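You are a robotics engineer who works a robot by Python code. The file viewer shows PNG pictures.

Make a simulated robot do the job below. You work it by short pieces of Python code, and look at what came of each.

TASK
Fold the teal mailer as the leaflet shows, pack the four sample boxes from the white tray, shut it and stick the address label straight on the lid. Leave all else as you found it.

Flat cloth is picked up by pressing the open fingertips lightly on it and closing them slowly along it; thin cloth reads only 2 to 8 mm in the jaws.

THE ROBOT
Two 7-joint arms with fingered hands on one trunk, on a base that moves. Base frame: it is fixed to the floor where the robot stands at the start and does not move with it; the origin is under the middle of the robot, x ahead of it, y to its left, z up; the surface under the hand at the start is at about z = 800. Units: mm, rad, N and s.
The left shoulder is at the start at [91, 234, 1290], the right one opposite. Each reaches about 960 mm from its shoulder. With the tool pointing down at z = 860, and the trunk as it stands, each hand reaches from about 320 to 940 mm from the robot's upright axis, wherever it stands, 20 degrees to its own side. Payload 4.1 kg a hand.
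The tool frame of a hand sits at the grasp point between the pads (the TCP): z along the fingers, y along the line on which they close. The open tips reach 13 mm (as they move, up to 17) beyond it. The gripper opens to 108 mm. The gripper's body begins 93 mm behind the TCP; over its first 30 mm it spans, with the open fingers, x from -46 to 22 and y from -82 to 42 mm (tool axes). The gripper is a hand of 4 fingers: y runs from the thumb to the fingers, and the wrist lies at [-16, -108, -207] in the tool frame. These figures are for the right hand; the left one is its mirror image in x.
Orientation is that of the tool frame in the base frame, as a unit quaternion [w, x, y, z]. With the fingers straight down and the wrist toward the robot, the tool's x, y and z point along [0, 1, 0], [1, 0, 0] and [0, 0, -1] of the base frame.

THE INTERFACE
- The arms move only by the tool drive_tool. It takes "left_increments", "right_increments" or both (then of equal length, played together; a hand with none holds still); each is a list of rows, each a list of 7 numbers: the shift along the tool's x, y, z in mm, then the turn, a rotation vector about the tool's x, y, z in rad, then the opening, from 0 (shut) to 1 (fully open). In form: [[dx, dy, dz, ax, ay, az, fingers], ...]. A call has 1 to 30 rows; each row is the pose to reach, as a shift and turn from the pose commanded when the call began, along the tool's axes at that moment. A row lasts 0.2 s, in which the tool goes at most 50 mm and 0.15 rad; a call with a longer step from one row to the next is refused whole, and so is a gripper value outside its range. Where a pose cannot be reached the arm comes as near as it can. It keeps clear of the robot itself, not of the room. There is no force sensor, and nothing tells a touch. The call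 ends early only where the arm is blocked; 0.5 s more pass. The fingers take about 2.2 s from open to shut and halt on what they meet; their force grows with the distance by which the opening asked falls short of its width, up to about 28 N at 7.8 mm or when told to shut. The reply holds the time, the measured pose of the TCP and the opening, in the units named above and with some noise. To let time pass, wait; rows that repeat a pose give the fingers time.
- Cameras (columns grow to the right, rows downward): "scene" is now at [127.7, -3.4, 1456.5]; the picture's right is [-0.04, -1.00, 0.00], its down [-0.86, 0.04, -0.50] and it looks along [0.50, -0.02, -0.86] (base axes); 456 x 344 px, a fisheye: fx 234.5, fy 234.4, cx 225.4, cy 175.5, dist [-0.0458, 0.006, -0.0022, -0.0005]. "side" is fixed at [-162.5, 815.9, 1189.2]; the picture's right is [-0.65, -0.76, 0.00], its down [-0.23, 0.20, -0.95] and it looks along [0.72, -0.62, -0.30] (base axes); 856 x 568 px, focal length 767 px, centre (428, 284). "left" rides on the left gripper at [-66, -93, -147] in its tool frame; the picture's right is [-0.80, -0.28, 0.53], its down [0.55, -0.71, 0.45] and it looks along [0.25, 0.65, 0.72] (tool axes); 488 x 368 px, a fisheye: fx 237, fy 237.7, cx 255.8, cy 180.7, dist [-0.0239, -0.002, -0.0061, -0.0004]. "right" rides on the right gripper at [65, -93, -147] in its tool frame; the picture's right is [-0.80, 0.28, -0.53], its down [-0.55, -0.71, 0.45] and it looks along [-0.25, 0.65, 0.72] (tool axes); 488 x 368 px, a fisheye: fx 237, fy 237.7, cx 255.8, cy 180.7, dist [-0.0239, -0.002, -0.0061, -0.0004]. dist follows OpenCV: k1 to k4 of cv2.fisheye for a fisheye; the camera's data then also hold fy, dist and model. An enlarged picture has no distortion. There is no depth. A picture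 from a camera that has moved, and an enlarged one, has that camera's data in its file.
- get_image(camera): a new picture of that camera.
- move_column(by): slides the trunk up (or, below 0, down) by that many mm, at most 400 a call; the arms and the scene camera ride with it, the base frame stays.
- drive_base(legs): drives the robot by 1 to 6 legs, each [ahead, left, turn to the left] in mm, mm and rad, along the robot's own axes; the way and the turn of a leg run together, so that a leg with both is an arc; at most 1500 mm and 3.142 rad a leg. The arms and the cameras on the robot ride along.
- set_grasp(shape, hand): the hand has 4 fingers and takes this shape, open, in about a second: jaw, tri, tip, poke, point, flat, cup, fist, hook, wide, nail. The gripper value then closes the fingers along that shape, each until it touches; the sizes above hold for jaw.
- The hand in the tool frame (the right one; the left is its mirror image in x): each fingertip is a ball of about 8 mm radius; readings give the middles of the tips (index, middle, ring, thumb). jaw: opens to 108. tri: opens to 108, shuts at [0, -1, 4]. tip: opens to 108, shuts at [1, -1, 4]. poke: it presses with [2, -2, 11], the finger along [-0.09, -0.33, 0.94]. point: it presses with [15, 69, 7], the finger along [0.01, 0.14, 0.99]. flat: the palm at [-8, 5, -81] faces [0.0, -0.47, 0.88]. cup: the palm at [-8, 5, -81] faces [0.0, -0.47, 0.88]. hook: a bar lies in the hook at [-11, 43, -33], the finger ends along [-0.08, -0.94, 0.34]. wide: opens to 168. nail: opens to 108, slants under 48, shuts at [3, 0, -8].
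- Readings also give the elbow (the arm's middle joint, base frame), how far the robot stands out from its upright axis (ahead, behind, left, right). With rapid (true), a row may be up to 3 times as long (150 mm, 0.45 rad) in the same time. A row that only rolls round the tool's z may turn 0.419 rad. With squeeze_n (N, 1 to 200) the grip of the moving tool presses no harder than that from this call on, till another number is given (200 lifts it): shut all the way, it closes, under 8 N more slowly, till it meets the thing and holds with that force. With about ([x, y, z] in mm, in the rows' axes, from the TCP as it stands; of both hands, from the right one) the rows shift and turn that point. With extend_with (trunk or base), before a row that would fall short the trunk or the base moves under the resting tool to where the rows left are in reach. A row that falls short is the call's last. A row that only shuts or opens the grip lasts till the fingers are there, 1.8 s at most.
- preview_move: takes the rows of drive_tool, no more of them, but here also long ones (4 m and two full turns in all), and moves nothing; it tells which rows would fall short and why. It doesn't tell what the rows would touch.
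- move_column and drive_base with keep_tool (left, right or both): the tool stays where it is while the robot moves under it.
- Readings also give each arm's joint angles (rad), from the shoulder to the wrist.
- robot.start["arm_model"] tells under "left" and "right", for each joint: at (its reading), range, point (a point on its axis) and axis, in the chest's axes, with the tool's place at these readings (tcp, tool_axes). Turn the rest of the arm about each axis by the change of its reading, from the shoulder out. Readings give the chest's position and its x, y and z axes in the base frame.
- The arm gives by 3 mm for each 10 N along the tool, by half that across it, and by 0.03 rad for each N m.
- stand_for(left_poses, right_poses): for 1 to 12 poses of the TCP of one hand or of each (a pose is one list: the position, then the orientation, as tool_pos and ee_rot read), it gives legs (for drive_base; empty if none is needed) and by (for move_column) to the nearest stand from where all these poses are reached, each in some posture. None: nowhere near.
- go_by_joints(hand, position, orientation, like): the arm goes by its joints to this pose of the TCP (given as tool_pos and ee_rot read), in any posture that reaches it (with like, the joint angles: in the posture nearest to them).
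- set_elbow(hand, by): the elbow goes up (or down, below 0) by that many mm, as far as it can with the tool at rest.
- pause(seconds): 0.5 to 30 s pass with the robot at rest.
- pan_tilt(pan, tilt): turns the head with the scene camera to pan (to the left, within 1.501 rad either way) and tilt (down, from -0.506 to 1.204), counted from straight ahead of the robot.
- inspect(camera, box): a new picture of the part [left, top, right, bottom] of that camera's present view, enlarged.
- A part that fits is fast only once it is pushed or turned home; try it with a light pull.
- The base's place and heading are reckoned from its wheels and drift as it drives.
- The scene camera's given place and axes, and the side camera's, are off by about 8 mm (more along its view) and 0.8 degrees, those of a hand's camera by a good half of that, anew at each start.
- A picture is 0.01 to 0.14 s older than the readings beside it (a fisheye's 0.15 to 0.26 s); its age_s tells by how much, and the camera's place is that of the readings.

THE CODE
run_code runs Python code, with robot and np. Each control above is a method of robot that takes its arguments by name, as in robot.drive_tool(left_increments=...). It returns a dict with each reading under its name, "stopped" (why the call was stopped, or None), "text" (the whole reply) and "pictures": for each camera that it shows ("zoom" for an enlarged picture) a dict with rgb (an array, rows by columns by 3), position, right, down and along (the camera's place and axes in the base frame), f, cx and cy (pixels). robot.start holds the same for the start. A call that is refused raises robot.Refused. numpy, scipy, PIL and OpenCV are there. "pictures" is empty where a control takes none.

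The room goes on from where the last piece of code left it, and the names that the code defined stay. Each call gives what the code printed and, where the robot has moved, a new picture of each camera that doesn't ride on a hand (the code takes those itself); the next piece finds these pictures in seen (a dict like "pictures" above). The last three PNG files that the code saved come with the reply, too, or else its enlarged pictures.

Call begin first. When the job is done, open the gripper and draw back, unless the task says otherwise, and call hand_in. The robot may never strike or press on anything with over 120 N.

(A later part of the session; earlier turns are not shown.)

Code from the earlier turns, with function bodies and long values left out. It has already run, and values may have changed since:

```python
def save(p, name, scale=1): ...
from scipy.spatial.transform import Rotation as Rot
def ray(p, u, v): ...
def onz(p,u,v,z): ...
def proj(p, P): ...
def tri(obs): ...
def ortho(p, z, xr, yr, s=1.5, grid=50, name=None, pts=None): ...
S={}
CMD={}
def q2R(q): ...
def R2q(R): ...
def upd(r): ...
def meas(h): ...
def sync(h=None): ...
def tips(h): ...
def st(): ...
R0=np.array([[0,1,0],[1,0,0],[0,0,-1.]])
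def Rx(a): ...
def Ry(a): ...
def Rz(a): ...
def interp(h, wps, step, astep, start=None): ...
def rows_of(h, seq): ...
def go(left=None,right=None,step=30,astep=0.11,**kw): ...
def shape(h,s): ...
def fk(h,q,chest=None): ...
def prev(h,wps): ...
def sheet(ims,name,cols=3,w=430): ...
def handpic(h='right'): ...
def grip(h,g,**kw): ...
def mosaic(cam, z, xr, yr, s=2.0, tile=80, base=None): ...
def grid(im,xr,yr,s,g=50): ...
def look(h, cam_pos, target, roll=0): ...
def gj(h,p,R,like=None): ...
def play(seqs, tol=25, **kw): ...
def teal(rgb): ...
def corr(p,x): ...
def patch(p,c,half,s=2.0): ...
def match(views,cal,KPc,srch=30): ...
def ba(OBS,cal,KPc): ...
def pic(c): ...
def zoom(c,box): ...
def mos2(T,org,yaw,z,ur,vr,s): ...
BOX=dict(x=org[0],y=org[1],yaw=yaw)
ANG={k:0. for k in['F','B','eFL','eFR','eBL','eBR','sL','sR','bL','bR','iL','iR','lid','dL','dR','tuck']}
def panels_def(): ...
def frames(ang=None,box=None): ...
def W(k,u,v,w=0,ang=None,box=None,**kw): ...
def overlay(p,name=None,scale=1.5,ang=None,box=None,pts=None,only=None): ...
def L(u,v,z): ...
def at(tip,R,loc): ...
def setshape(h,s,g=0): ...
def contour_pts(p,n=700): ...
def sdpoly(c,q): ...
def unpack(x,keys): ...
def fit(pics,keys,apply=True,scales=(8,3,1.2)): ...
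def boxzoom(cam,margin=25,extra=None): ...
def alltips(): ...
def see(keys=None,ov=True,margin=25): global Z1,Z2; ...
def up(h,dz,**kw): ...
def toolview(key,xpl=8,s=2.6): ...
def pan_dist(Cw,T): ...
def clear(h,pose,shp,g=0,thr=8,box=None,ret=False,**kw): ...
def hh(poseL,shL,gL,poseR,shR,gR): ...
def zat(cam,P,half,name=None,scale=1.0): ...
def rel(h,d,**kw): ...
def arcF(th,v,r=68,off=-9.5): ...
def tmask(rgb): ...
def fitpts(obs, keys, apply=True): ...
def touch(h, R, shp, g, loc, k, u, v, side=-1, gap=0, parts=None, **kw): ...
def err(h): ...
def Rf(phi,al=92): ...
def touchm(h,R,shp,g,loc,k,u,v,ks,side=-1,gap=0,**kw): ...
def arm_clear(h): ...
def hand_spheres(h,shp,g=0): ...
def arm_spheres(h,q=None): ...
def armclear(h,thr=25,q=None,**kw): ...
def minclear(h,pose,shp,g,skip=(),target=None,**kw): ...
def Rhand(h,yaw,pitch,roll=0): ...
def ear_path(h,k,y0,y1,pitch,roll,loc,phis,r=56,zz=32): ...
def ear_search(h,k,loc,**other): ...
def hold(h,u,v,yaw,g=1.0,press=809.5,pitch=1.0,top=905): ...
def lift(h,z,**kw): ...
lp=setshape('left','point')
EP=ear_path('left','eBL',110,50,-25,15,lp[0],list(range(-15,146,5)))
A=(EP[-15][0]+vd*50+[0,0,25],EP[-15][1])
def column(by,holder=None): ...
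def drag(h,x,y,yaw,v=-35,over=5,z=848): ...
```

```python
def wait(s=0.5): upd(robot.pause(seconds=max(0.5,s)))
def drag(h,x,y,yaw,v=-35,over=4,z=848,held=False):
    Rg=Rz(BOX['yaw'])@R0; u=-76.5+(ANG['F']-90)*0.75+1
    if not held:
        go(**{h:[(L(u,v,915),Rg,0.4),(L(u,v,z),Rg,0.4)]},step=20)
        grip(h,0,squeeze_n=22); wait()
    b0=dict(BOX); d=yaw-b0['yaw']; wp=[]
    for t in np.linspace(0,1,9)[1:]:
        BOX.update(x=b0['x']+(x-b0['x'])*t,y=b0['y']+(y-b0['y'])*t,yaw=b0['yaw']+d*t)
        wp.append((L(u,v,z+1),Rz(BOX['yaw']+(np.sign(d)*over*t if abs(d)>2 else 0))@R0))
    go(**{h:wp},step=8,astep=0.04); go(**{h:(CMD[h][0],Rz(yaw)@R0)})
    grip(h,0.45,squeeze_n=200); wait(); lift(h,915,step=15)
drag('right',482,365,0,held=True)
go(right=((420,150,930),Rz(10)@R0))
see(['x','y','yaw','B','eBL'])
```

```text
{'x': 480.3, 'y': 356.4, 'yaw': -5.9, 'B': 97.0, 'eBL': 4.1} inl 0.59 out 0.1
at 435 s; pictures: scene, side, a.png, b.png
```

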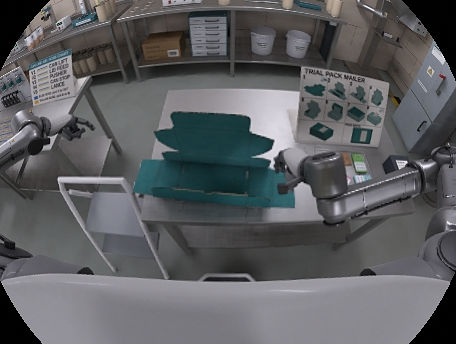

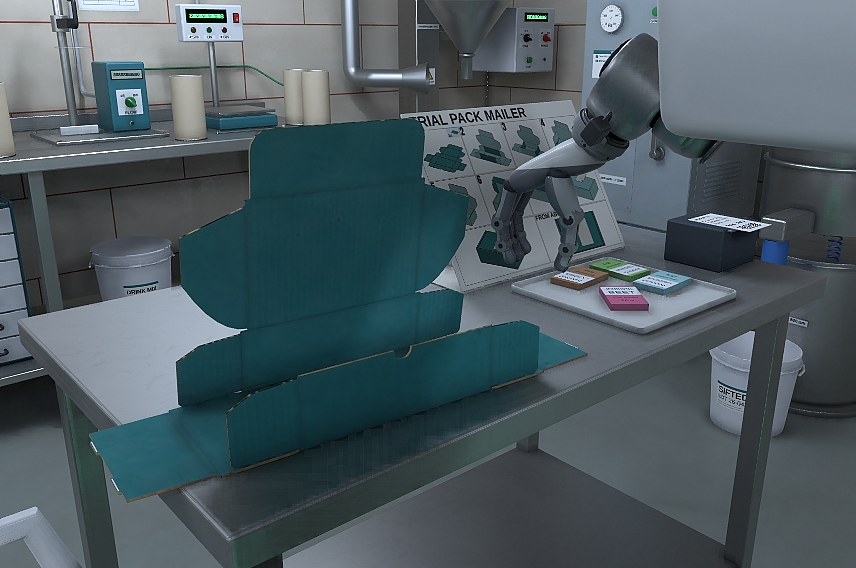

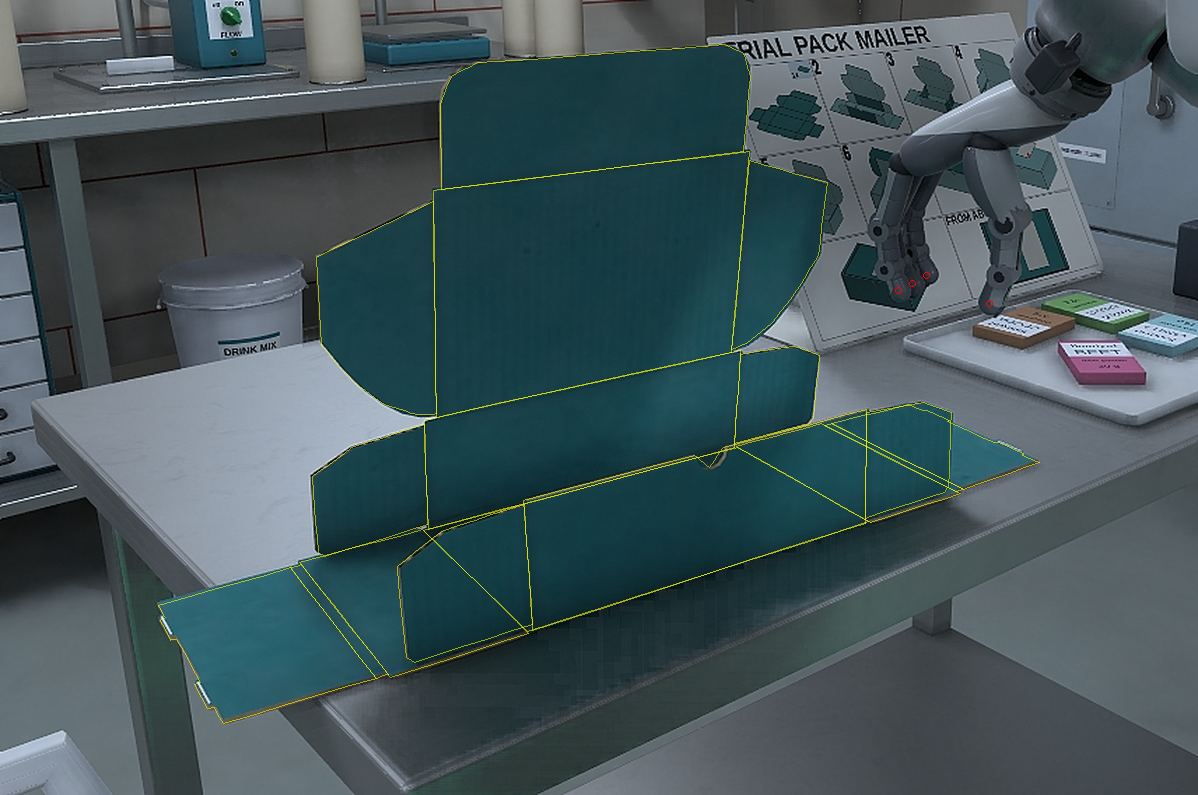

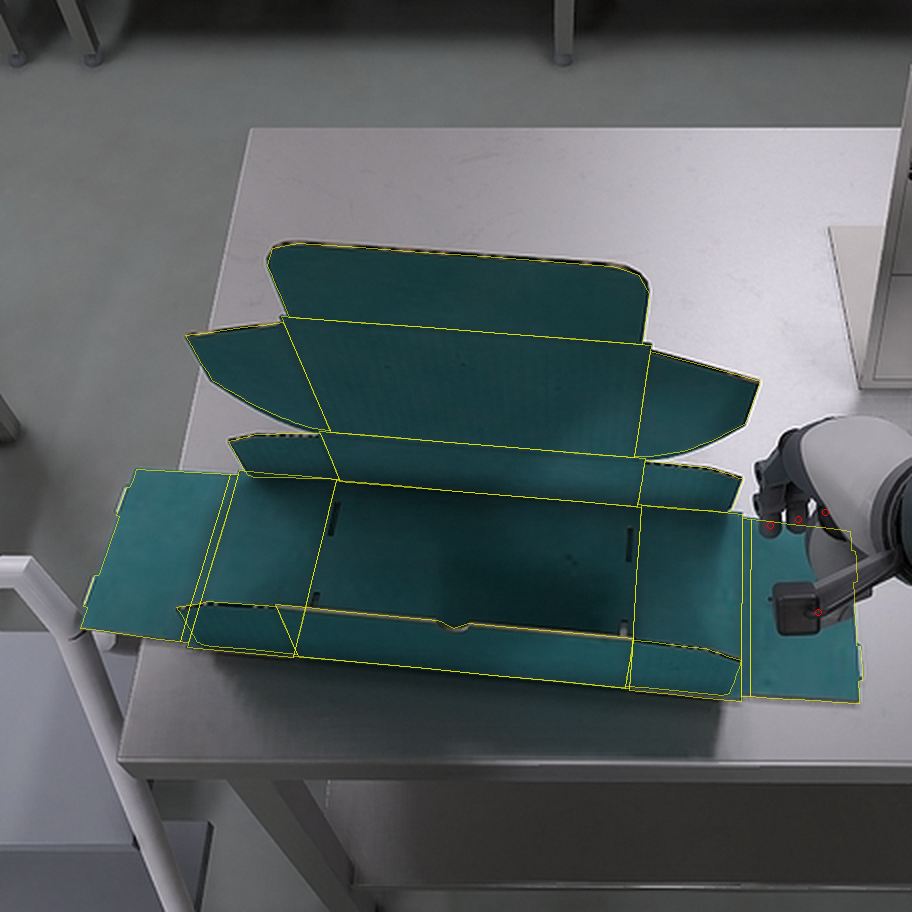

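```python
def ear_search(h,k,loc,zz=15,holdpose=None,**other):
    res=[]
    for y0 in(50,70,90,105):
      for y1 in(50,70,90,105):
        for pitch in(5,-5,-15):
          for roll in(-25,-12,0,12,25):
            P=ear_path(h,k,y0,y1,pitch,roll,loc,(-8,0,30,60,90,115,140),zz=zz)
            m=min(minclear(h,P[ph],'point',0,('itip','i2'),(k,'base','sL','sR','table'),**{k:max(ph,0)},**other) for ph in P)
            if m[0]>0:
                d=(hh(P[140],'point',0,holdpose,'jaw',1) if h=='left' else hh(holdpose,'jaw',1,P[140],'point',0))
                res.append((m,d,y0,y1,pitch,roll))
    res.sort(key=lambda x:-min(x[0][0],x[1][0])); return res
Rh=Rhand('right',0,1.5); Ph=(L(1,10,815),Rh)
for x in ear_search('left','eBL',(-14,67,0),holdpose=Ph,B=89)[:10]: print(x)
```

```text
((5.4, 'eBL', 'i1'), (51, 'itip', 'i2'), 90, 50, -5, 25)
((5.4, 'eBL', 'i1'), (51, 'itip', 'i2'), 105, 50, -5, 25)
((4.3, 'eBL', 'i1'), (51, 'itip', 'i2'), 105, 50, -15, 12)
((4.3, 'eBL', 'i1'), (51, 'itip', 'i2'), 105, 70, -15, 12)
((3.9, 'eBL', 'i1'), (51, 'itip', 'i2'), 70, 50, -5, 25)
((3.4, 'eBL', 'i1'), (51, 'itip', 'i2'), 105, 50, -5, 12)
((2.5, 'eBL', 'i1'), (51, 'i2', 'i1'), 105, 50, 5, 12)
((2.3, 'eBL', 'i1'), (51, 'itip', 'i2'), 50, 50, 5, 25)
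((2.3, 'eBL', 'i1'), (51, 'itip', 'i2'), 70, 50, 5, 25)
((2.3, 'eBL', 'i1'), (51, 'itip', 'i2'), 90, 50, 5, 25)
at 435 s; pictures: none, as the robot has not moved
```

```python
def hold_u(h,v,u=1,press=805.5):
    R=Rhand(h,0,1.5)
    go(**{h:[(L(-14,v,905),R,0.75),(L(-11,v,826),R,0.75),(L(u,v,824),R,1.0)]},step=15); wait(); go(**{h:(L(u,v,press),R)},step=4); print('hold err',err(h),tips(h)[:,2].round(1),armclear(h))
hold_u('right',10)
see(['x','y','yaw','B','eBL'],ov=False)
EP=ear_path('left','eBL',90,50,-5,25,lp[0],list(range(-15,151,5)),zz=15)
def dirs(): return Rz(BOX['yaw'])@np.array([1.,0,0]),Rz(BOX['yaw'])@np.array([0,1.,0])
ud,vd=dirs(); A=(EP[-10][0]+vd*45+[0,0,25],EP[-10][1])
prev('left',[(A[0]+[0,0,80],A[1]),A]+[EP[p] for p in(-10,45,90,135)])
```

```text
hold err [-0.3  0.3  7.8] [810.1 811.  813.3 811.2] {}
{'x': 486.0, 'y': 355.7, 'yaw': -6.1, 'B': 90.6, 'eBL': 4.0} inl 0.5 out 0.1
left hand would fall short: row 1, 2, 3, 4 (row 1: the arm is stretched; short by 14.0 mm and 0.087 rad; another posture of the arm reaches the last pose; with extend_with the robot looks for a place from which the rows are in reach)
left fingertips at the last pose, as now bent (base frame): [[524.0, 437.0, 815.0], [520.0, 530.0, 853.0], [534.0, 541.0, 852.0], [517.0, 475.0, 837.0]]
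at 442 s; pictures: scene, side, a.png, b.png
```

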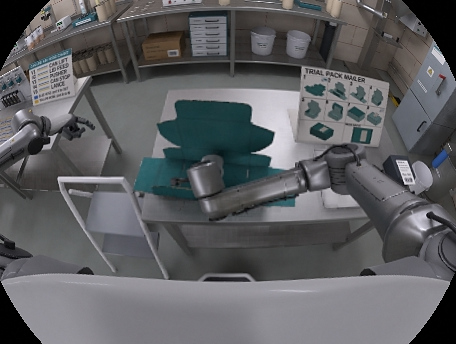

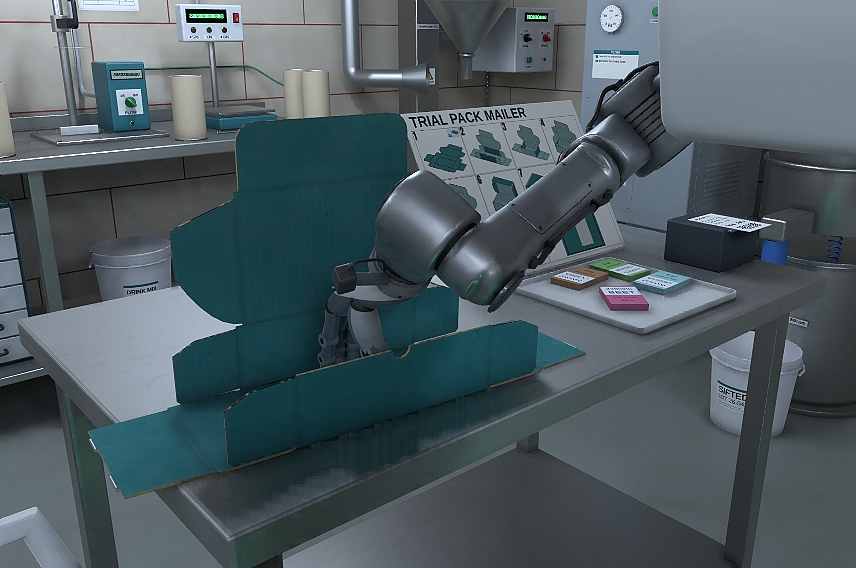

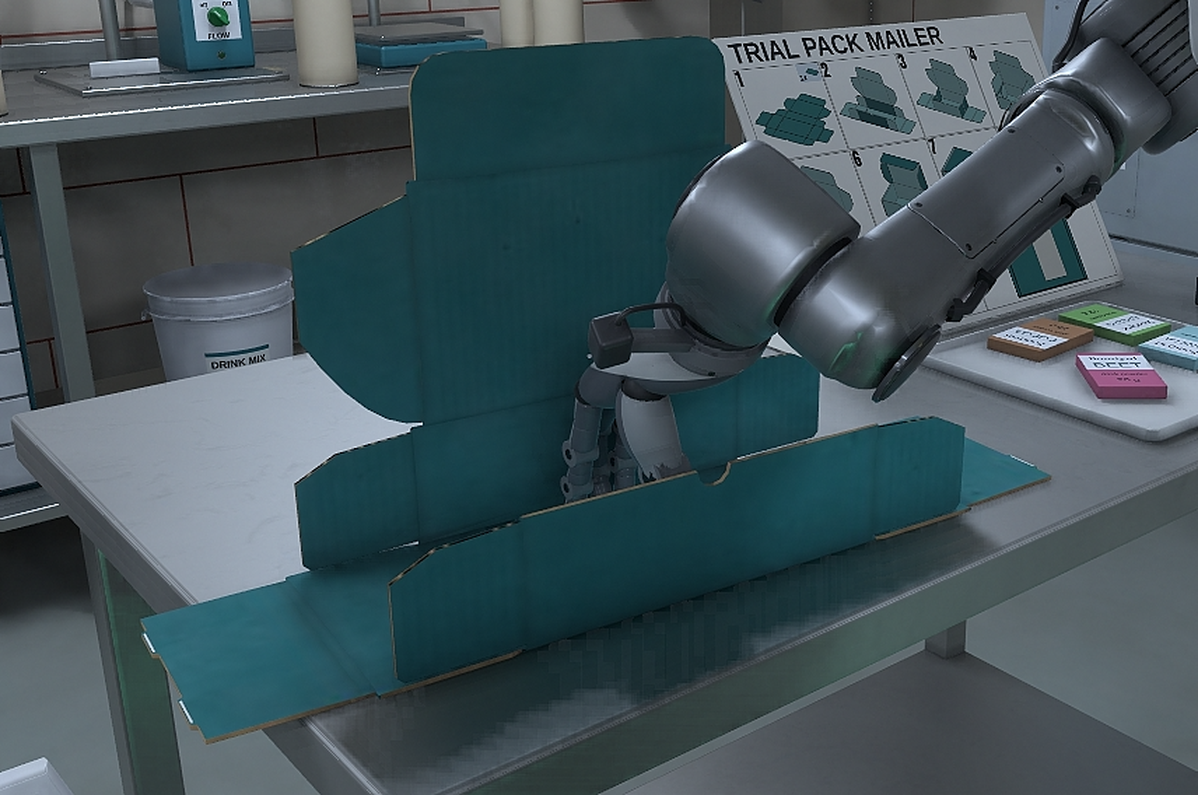

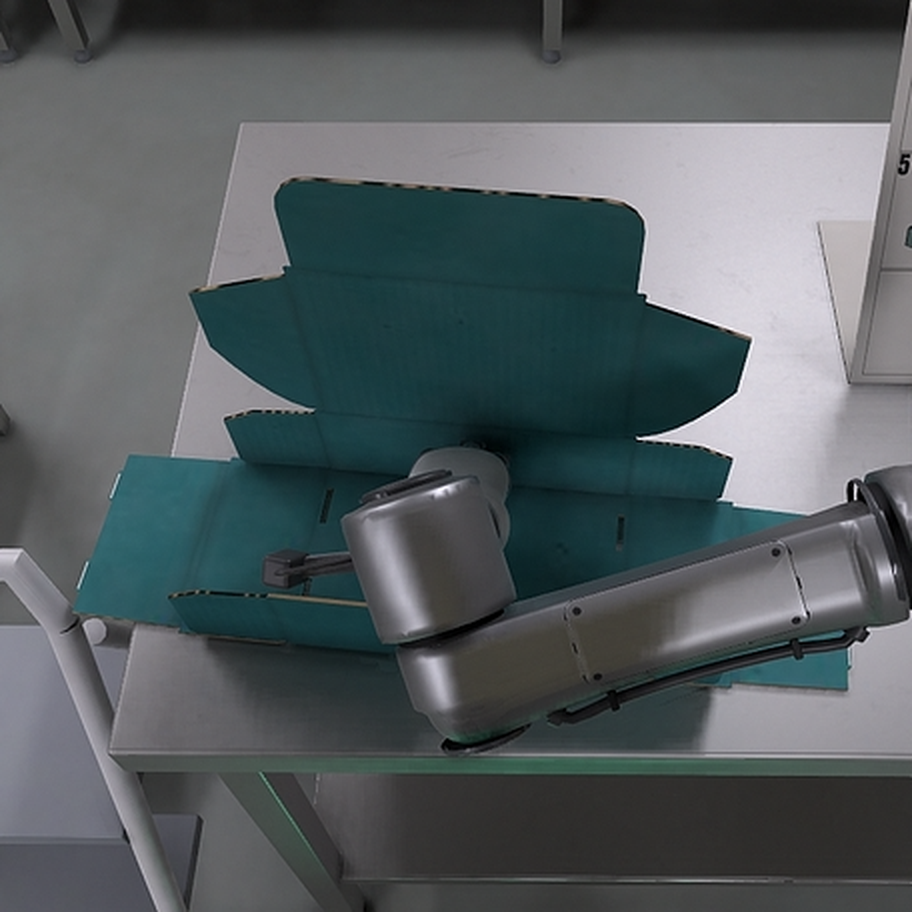

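```python
def column(by,holder=None,dz=5):
    if holder: P=CMD[holder]; up(holder,dz,step=3); Pc=CMD[holder]
    r=upd(robot.move_column(by=by,keep_tool='both')); sync()
    if r['stopped']: print(r['stopped'])
    if holder:
        print('after column',meas(holder)[0]-Pc[0])
        go(**{holder:(CMD[holder][0]+[0,0,1],None)}); print('probe',meas(holder)[0]-Pc[0],err(holder))
    return P if holder else None
Pk=column(-120,'right')
EP=ear_path('left','eBL',80,50,-5,25,lp[0],list(range(-15,151,5)),zz=15)
A=(EP[-10][0]+vd*45+[0,0,25],EP[-10][1])
prev('left',[(A[0]+[0,0,80],A[1]),A]+[EP[p] for p in(-10,45,90,135)]); st()
```

```text
after column [-1.294 -0.258  5.2  ]
probe [-0.794  0.542  5.4  ] [ 0.5  0.8 -0.8]
every row is in reach
left fingertips at the last pose, as now bent (base frame): [[524.0, 439.0, 814.0], [521.0, 531.0, 852.0], [535.0, 543.0, 851.0], [518.0, 476.0, 836.0]]
left point p [ 518.6  798.5 1001.1] err [ 0.   0.  -0.4] rot err [0. 0. 0.] gap 103.5 q [ 0.35  1.8  -0.52  2.08  1.54 -0.67  0.25] elb [  92.  919. 1282.]
right jaw p [481.5 366.8 815.9] err [ 0.5  0.8 -0.8] rot err [0. 0. 0.] gap 104.1 q [ 1.03  0.37 -1.51  2.02  0.4  -1.76  1.92] elb [ 390.   20. 1021.]
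t 446.5 stopped None
at 446 s; pictures: scene, side
```

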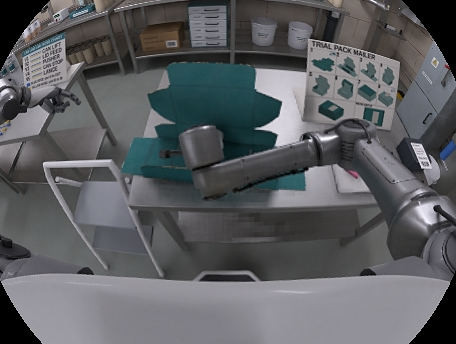

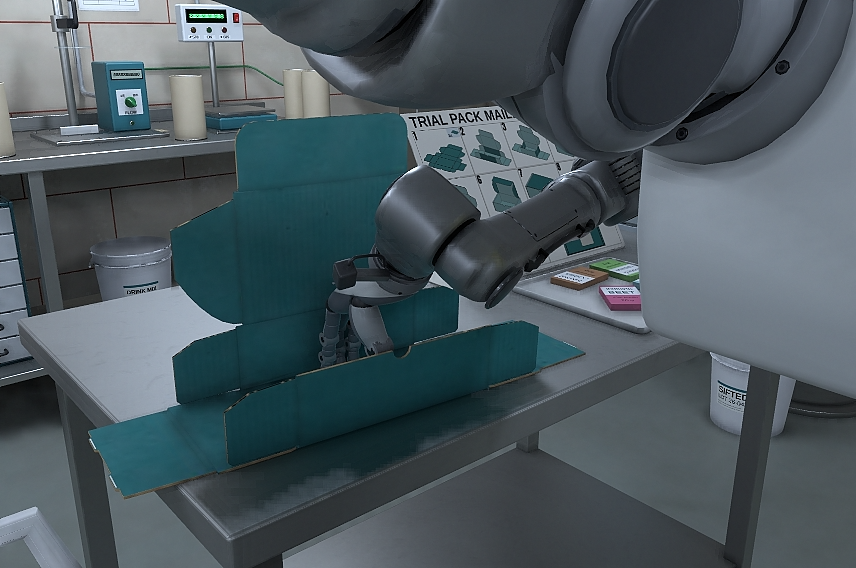

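```python
up('right',8,step=4); print(err('right'),Rot.from_matrix(meas('right')[1]@CMD['right'][1].T).as_rotvec())
sync('right')
Rh=Rhand('right',0,1.5)
go(right=(L(-4.5,10,822),Rh)); go(right=(L(-4.5,10,804.5),Rh),step=4); print(err('right'))
go(left=[(A[0]+[0,0,80],A[1])]); go(left=A,step=15); go(left=EP[-10],step=10); print(armclear('left',thr=60))
go(left=[EP[p] for p in range(-5,61,5)],step=6); st(); print(S['left_fingertips'][0])
ANG['eBL']=58; see()
```

```text
[ 0.6 -0.4 -4.8] [ 0.002  0.018 -0.001]
[0.7 0.4 8.5]
{}
left point p [527.9 575.5 803.8] err [0.1 2.3 0.4] rot err [-0.    -0.003 -0.   ] gap 0.1 q [ 0.63  0.95 -0.66  1.54  1.92 -1.31 -0.72] elb [ 263.  821. 1035.]
right jaw p [482.5 368.  813.3] err [-0.1  1.9  8.8] rot err [-0.009 -0.043 -0.002] gap 106.9 q [ 1.03  0.36 -1.52  2.    0.37 -1.77  1.92] elb [ 388.   19. 1014.]
t 461.6 stopped None
[-15.0, 66.7, 0.2]
at 462 s; pictures: scene, side, a.png, b.png
```

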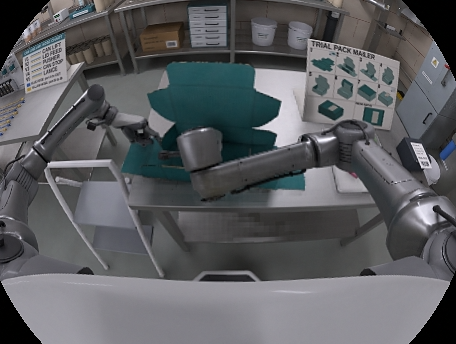

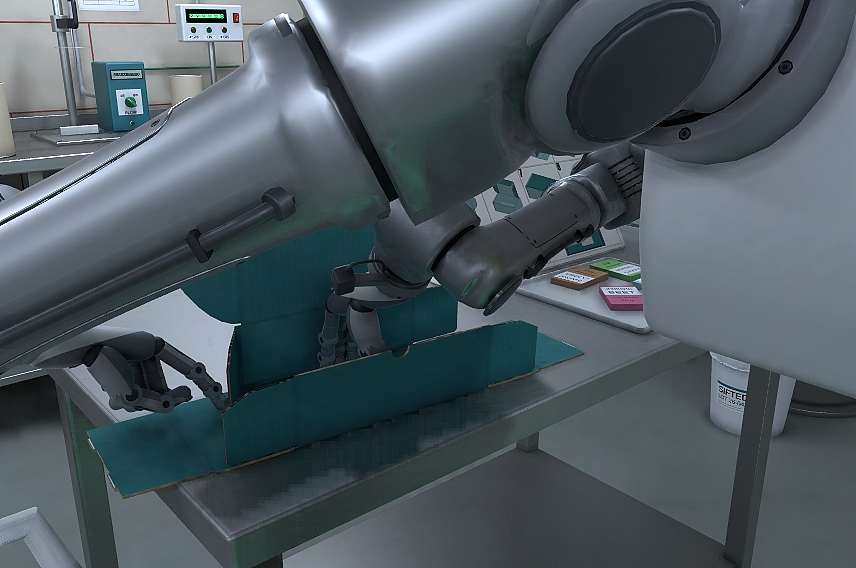

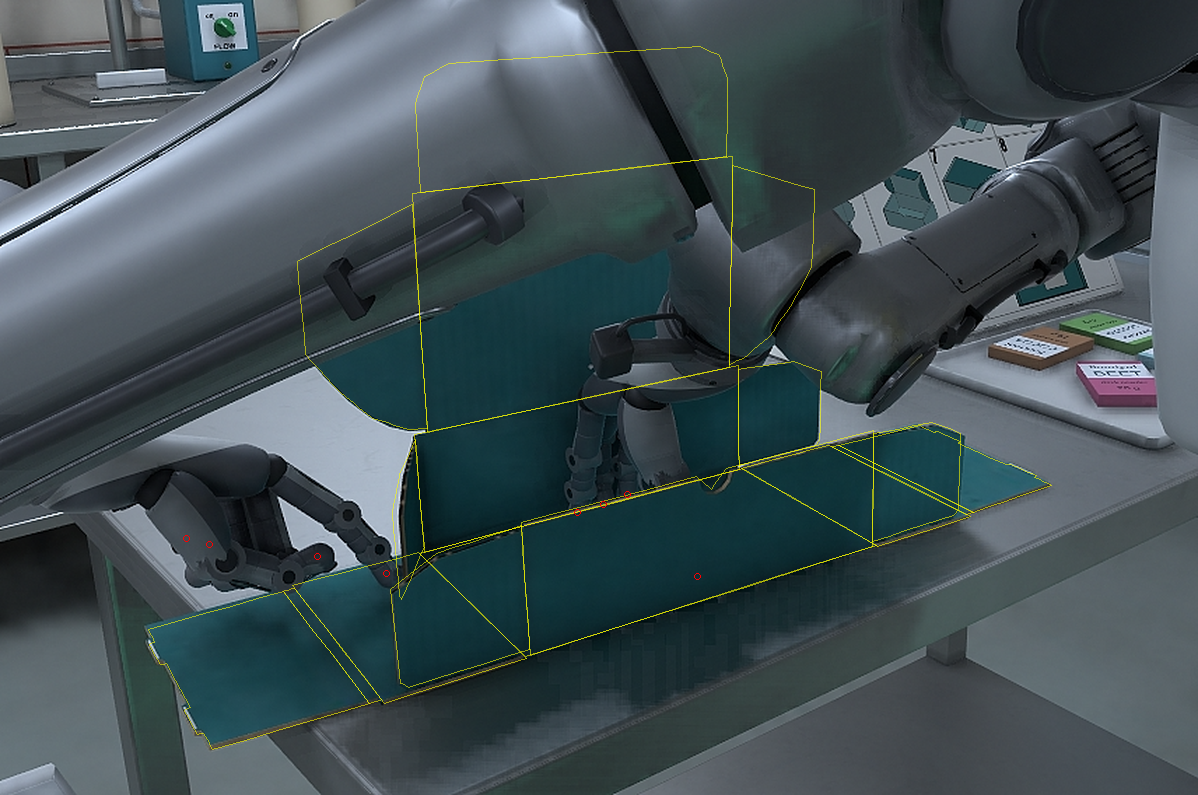

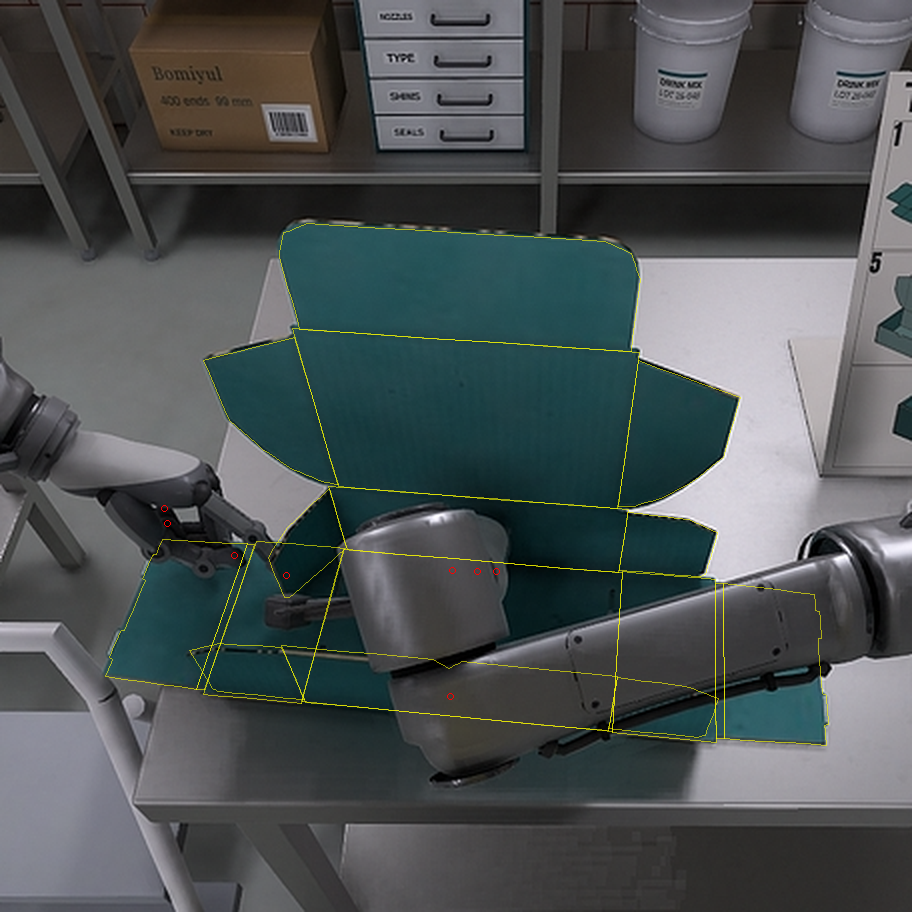

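```python
def column(by):
    r=upd(robot.move_column(by=by,keep_tool='both'))
    if r['stopped']: print(r['stopped'])
    print('col err',err('left'),err('right'))
go(left=[EP[p] for p in range(65,141,5)],step=6); wait(1); print(err('left'),S['left_fingertips'][0],armclear('left'))
ANG['eBL']=138; z=pic('left'); overlay(z,'c.png',2)
go(left=[EP[p] for p in range(130,64,-10)],step=12)
go(left=[(EP[70][0]+vd*60+[0,0,15],EP[70][1]),(EP[70][0]+vd*110+[0,0,60],Rhand('left',70,0))]); wait(1)
ANG['eBL']=92; see(); pl=pic('left'); overlay(pl,'a.png',2);
```

```text
[ 0.2  1.4 -0. ] [-15.1, 67.7, 0.0] {}
at 472 s; pictures: scene, side, c.png, b.png, a.png
```

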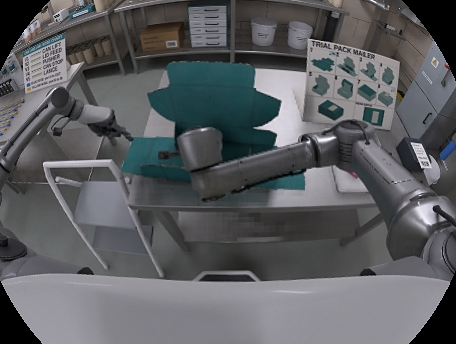

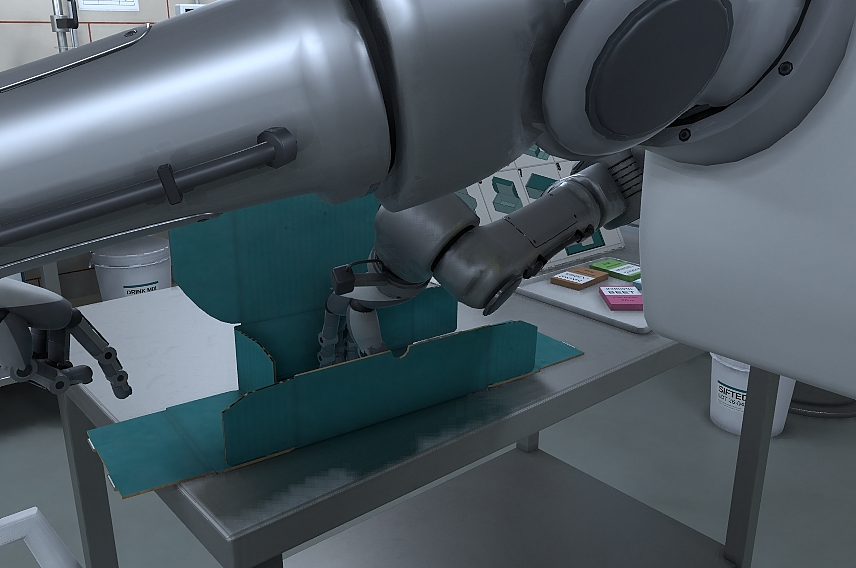

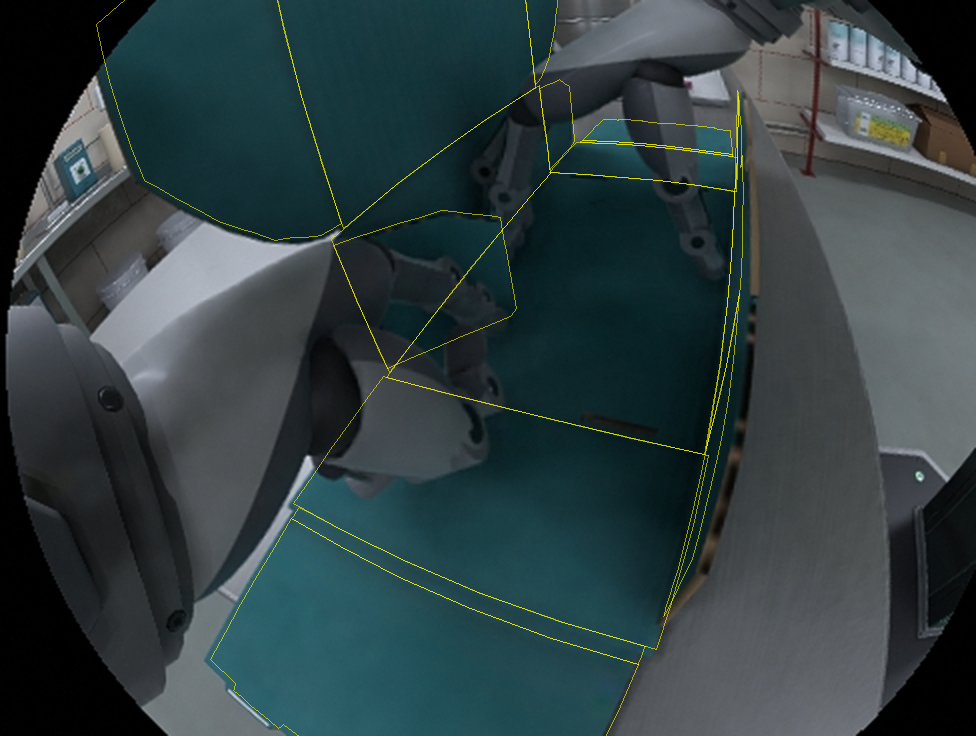

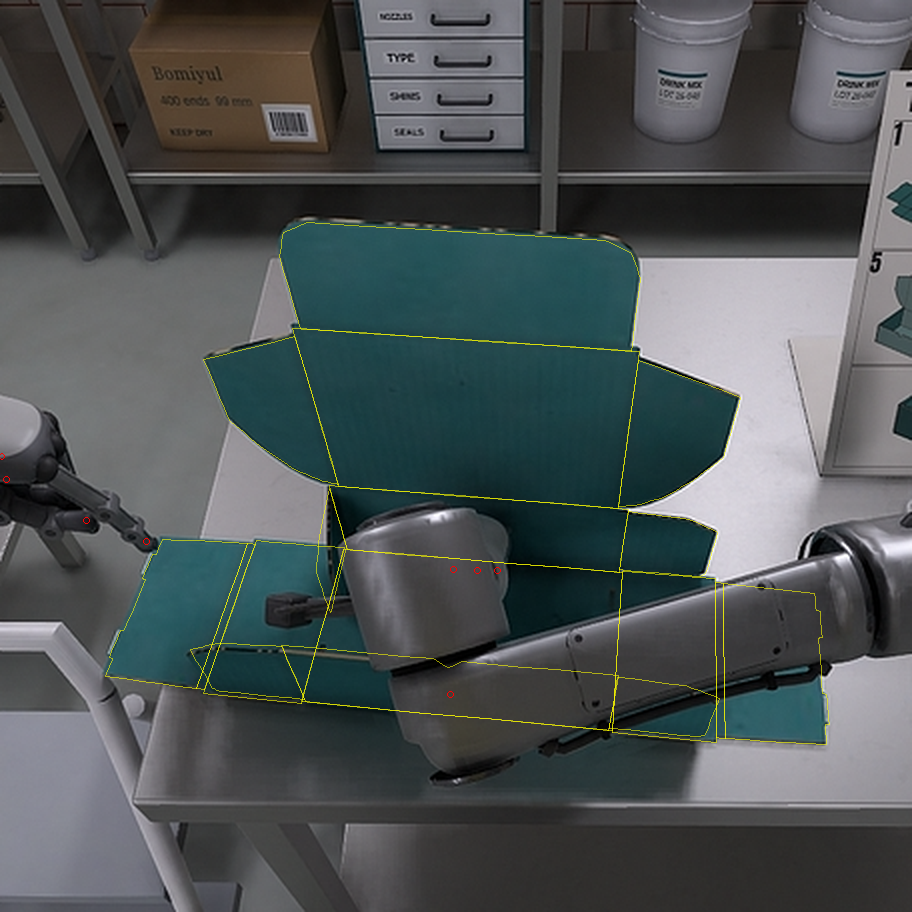

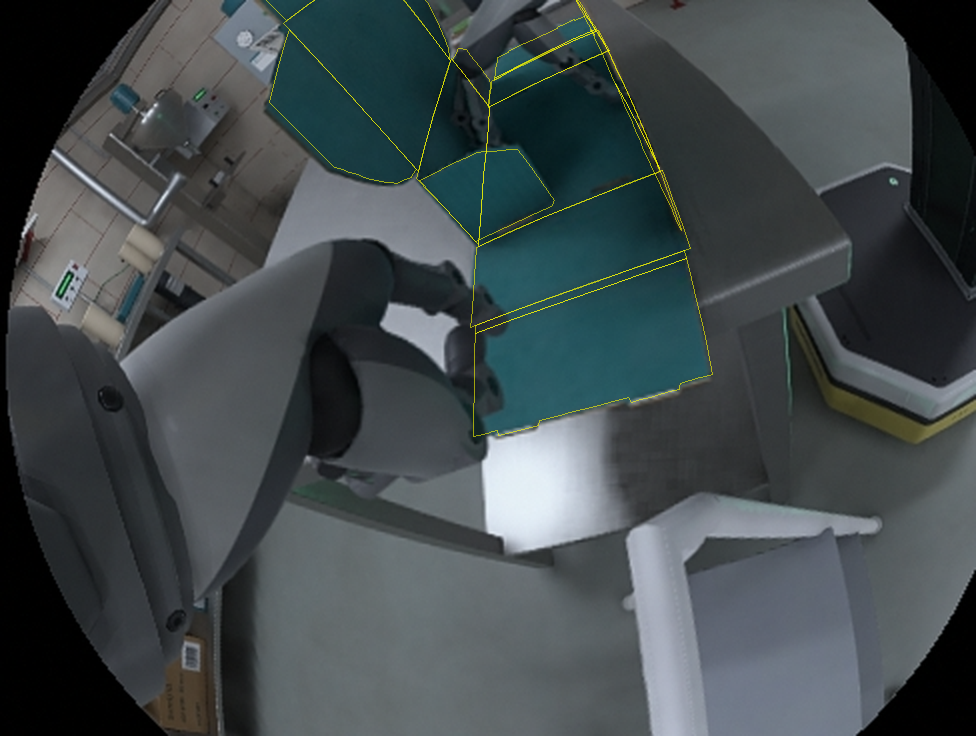

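```python
ANG['eBL']=99; ANG['F']=89
def ear_search(h,k,loc,zz=15,holdpose=None,ys0=(30,50,70,90),ys1=(50,70,90,105),**other):
    res=[]
    for y0 in ys0:
      for y1 in ys1:
        for pitch in(5,-5,-15):
          for roll in(-25,-12,0,12,25):
            P=ear_path(h,k,y0,y1,pitch,roll,loc,(-8,0,30,60,90,115,138),zz=zz)
            m=min(minclear(h,P[ph],'point',0,('itip','i2'),(k,'base','sL','sR','table'),**{k:max(ph,0)},**other) for ph in P)
            if m[0]>-3:
                d=min((hh(P[a],'point',0,holdpose,'jaw',1) if h=='left' else hh(holdpose,'jaw',1,P[a],'point',0)) for a in(0,90,138))
                res.append((m,d,y0,y1,pitch,roll))
    res.sort(key=lambda x:-min(x[0][0],x[1][0])); return res
for x in ear_search('left','eFL',(-14,67,0),holdpose=meas('right'))[:10]: print(x)
```

```text
((6.8, 'eBL', 'r1'), (64, 'itip', 't1'), 30, 105, -15, 0)
((6.7, 'eFL', 'i1'), (64, 'itip', 't1'), 30, 90, -15, 0)
((5.8, 'eFL', 'i1'), (64, 'itip', 't1'), 30, 105, -15, -12)
((5.8, 'eFL', 'i1'), (64, 'itip', 't1'), 50, 105, -15, -12)
((5.8, 'eFL', 'i1'), (64, 'itip', 't1'), 70, 105, -15, -12)
((5.1, 'eFL', 'i1'), (64, 'itip', 't1'), 30, 50, -15, 12)
((5.1, 'eFL', 'i1'), (64, 'itip', 't1'), 30, 70, -15, 12)
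((5.1, 'eFL', 'i1'), (64, 'itip', 't1'), 30, 90, -15, 12)
((5.1, 'eFL', 'i1'), (64, 'itip', 't1'), 50, 90, -15, 0)
((5.1, 'eFL', 'i1'), (64, 'itip', 't1'), 50, 105, -15, 0)
at 472 s; pictures: none, as the robot has not moved
```

```python
column(110)
EP=ear_path('left','eFL',50,88,-15,0,lp[0],list(range(-15,151,5)),zz=15)
A=(EP[-10][0]+vd*45-ud*5+[0,0,25],EP[-10][1])
prev('left',[(A[0]+[0,0,70],A[1]),A]+[EP[p] for p in(-10,45,90,135)])
lift('left',930); go(left=[(A[0]+[0,0,90],A[1])]); go(left=A,step=15); go(left=EP[-10],step=10); print(armclear('left',thr=60))
go(left=[EP[p] for p in range(-5,51,5)],step=6); st(); print(S['left_fingertips'][0])
ANG['eFL']=50; see()
```

```text
col err [-0.3  0.8 -1.6] [0.6 2.1 8.5]
every row is in reach
left fingertips at the last pose, as now bent (base frame): [[464.0, 444.0, 815.0], [496.0, 532.0, 854.0], [513.0, 534.0, 861.0], [471.0, 484.0, 834.0]]
{}
left point p [454.6 587.9 797.6] err [-0.4  1.3 -1.6] rot err [-0.002 -0.005  0.005] gap 103.8 q [ 0.18  1.03 -0.64  1.85  1.7  -0.68 -1.04] elb [ 125.  863. 1107.]
right jaw p [484.4 366.6 815.2] err [ 1.8  0.5 10.7] rot err [-0.008 -0.047 -0.005] gap 107.0 q [ 0.92  0.3  -1.66  1.76  0.23 -1.56  1.97] elb [ 362.   30. 1086.]
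t 485.3 stopped None
[-15.1, 67.7, 0.0]
at 485 s; pictures: scene, side, a.png, b.png
```

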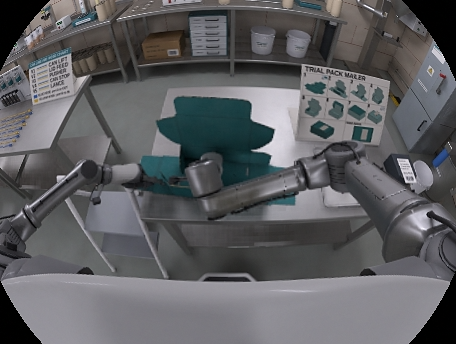

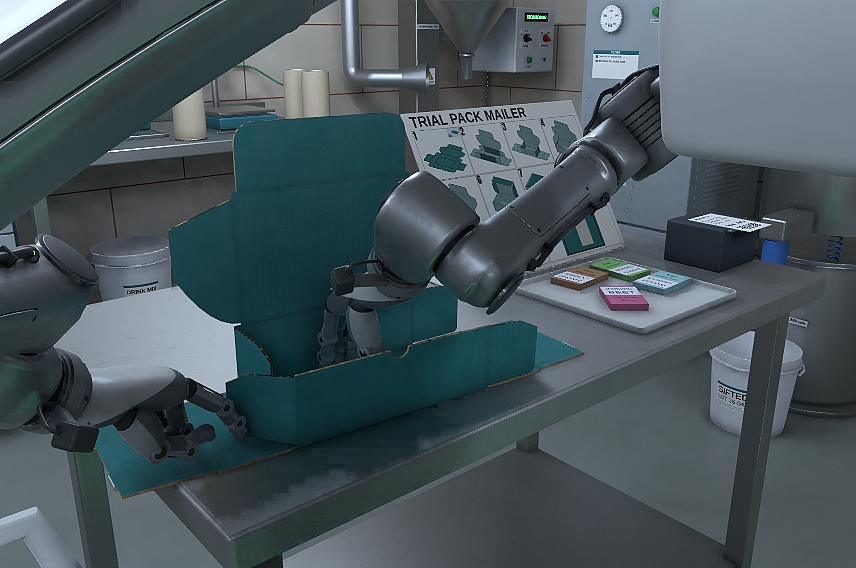

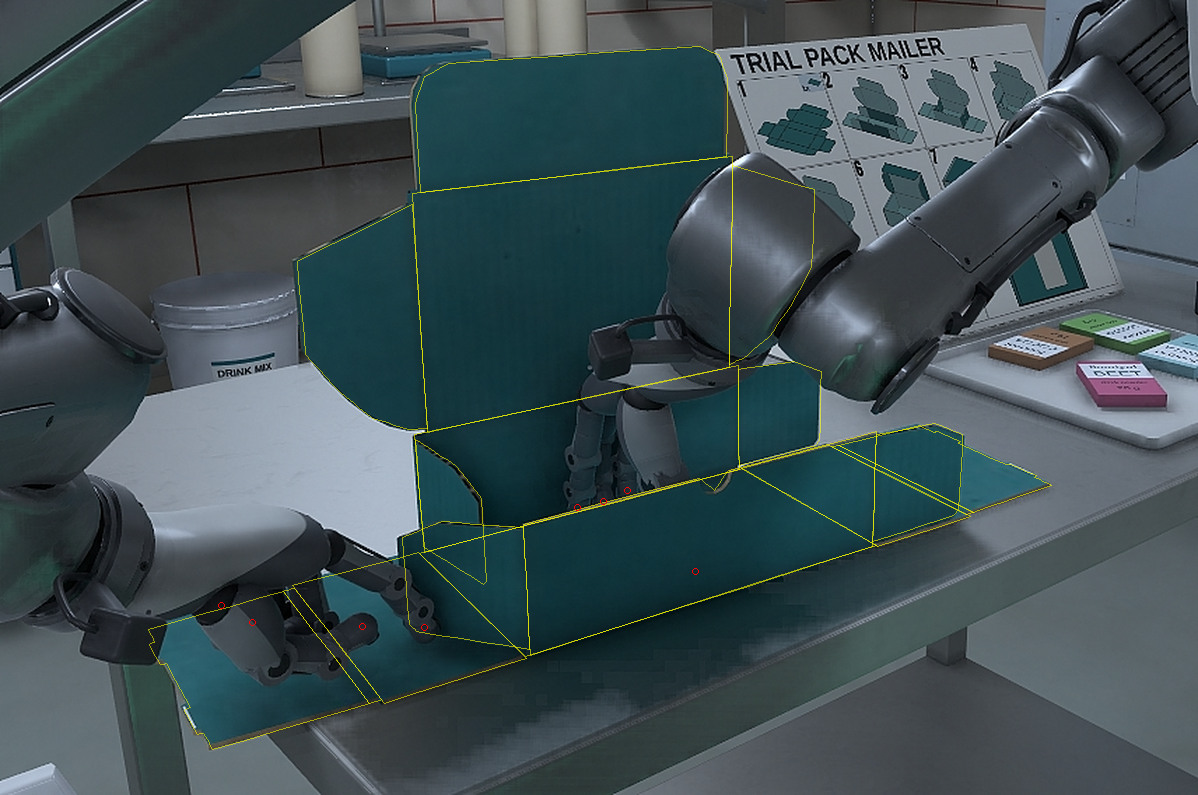

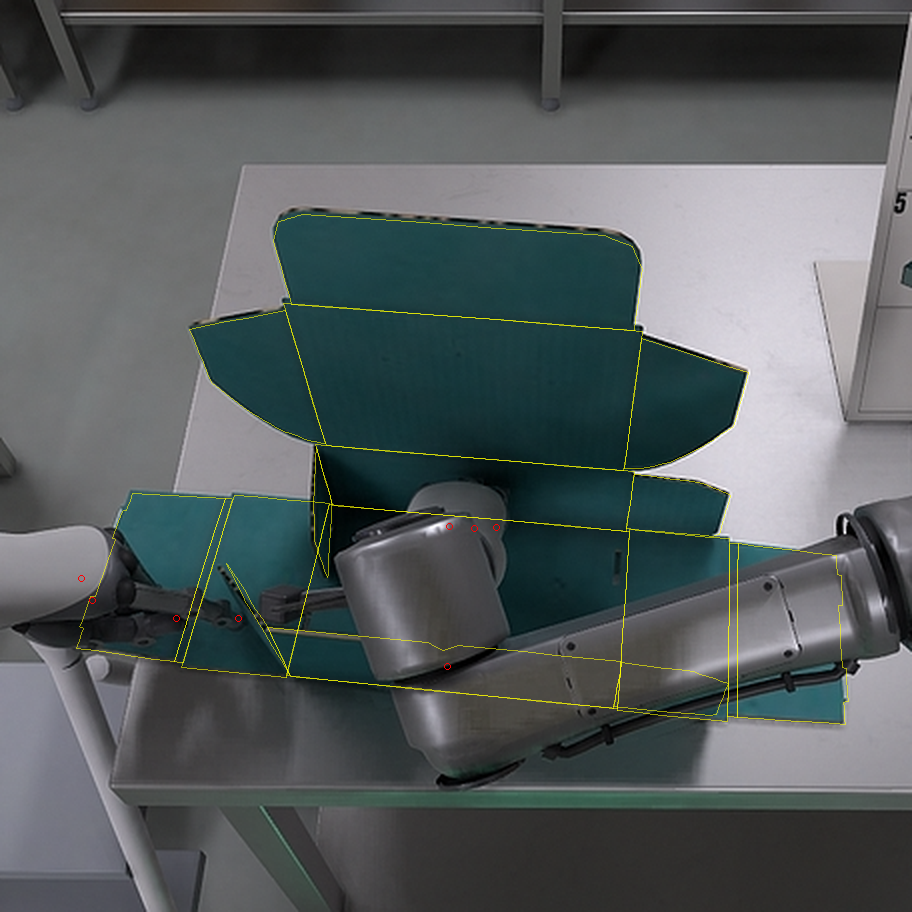

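```python
go(left=[EP[p] for p in range(55,141,5)],step=6); wait(1); print(err('left'),S['left_fingertips'][0],armclear('left'))
go(left=[EP[p] for p in range(130,69,-10)],step=12)
go(left=[(EP[70][0]+vd*60+[0,0,15],EP[70][1]),(EP[70][0]+vd*100+[0,0,110],Rhand('left',70,0))]); wait(1)
# release the right hand
go(right=(L(-6,10,824),Rh),step=5); grip('right',0.75); go(right=[(L(-12,10,830),Rh),(L(-14,10,905),Rh),(L(-40,-230,960),Rhand('right',40,0))],step=15)
sync(); ANG['eFL']=97; ANG['eBL']=97; see(['x','y','yaw','B'])
```

```text
[ 1.   1.7 -1.6] [-13.3, 66.1, -0.2] {}
{'x': 483.0, 'y': 356.5, 'yaw': -5.7, 'B': 89.8} inl 0.59 out 0.11
at 502 s; pictures: scene, side, a.png, b.png
```

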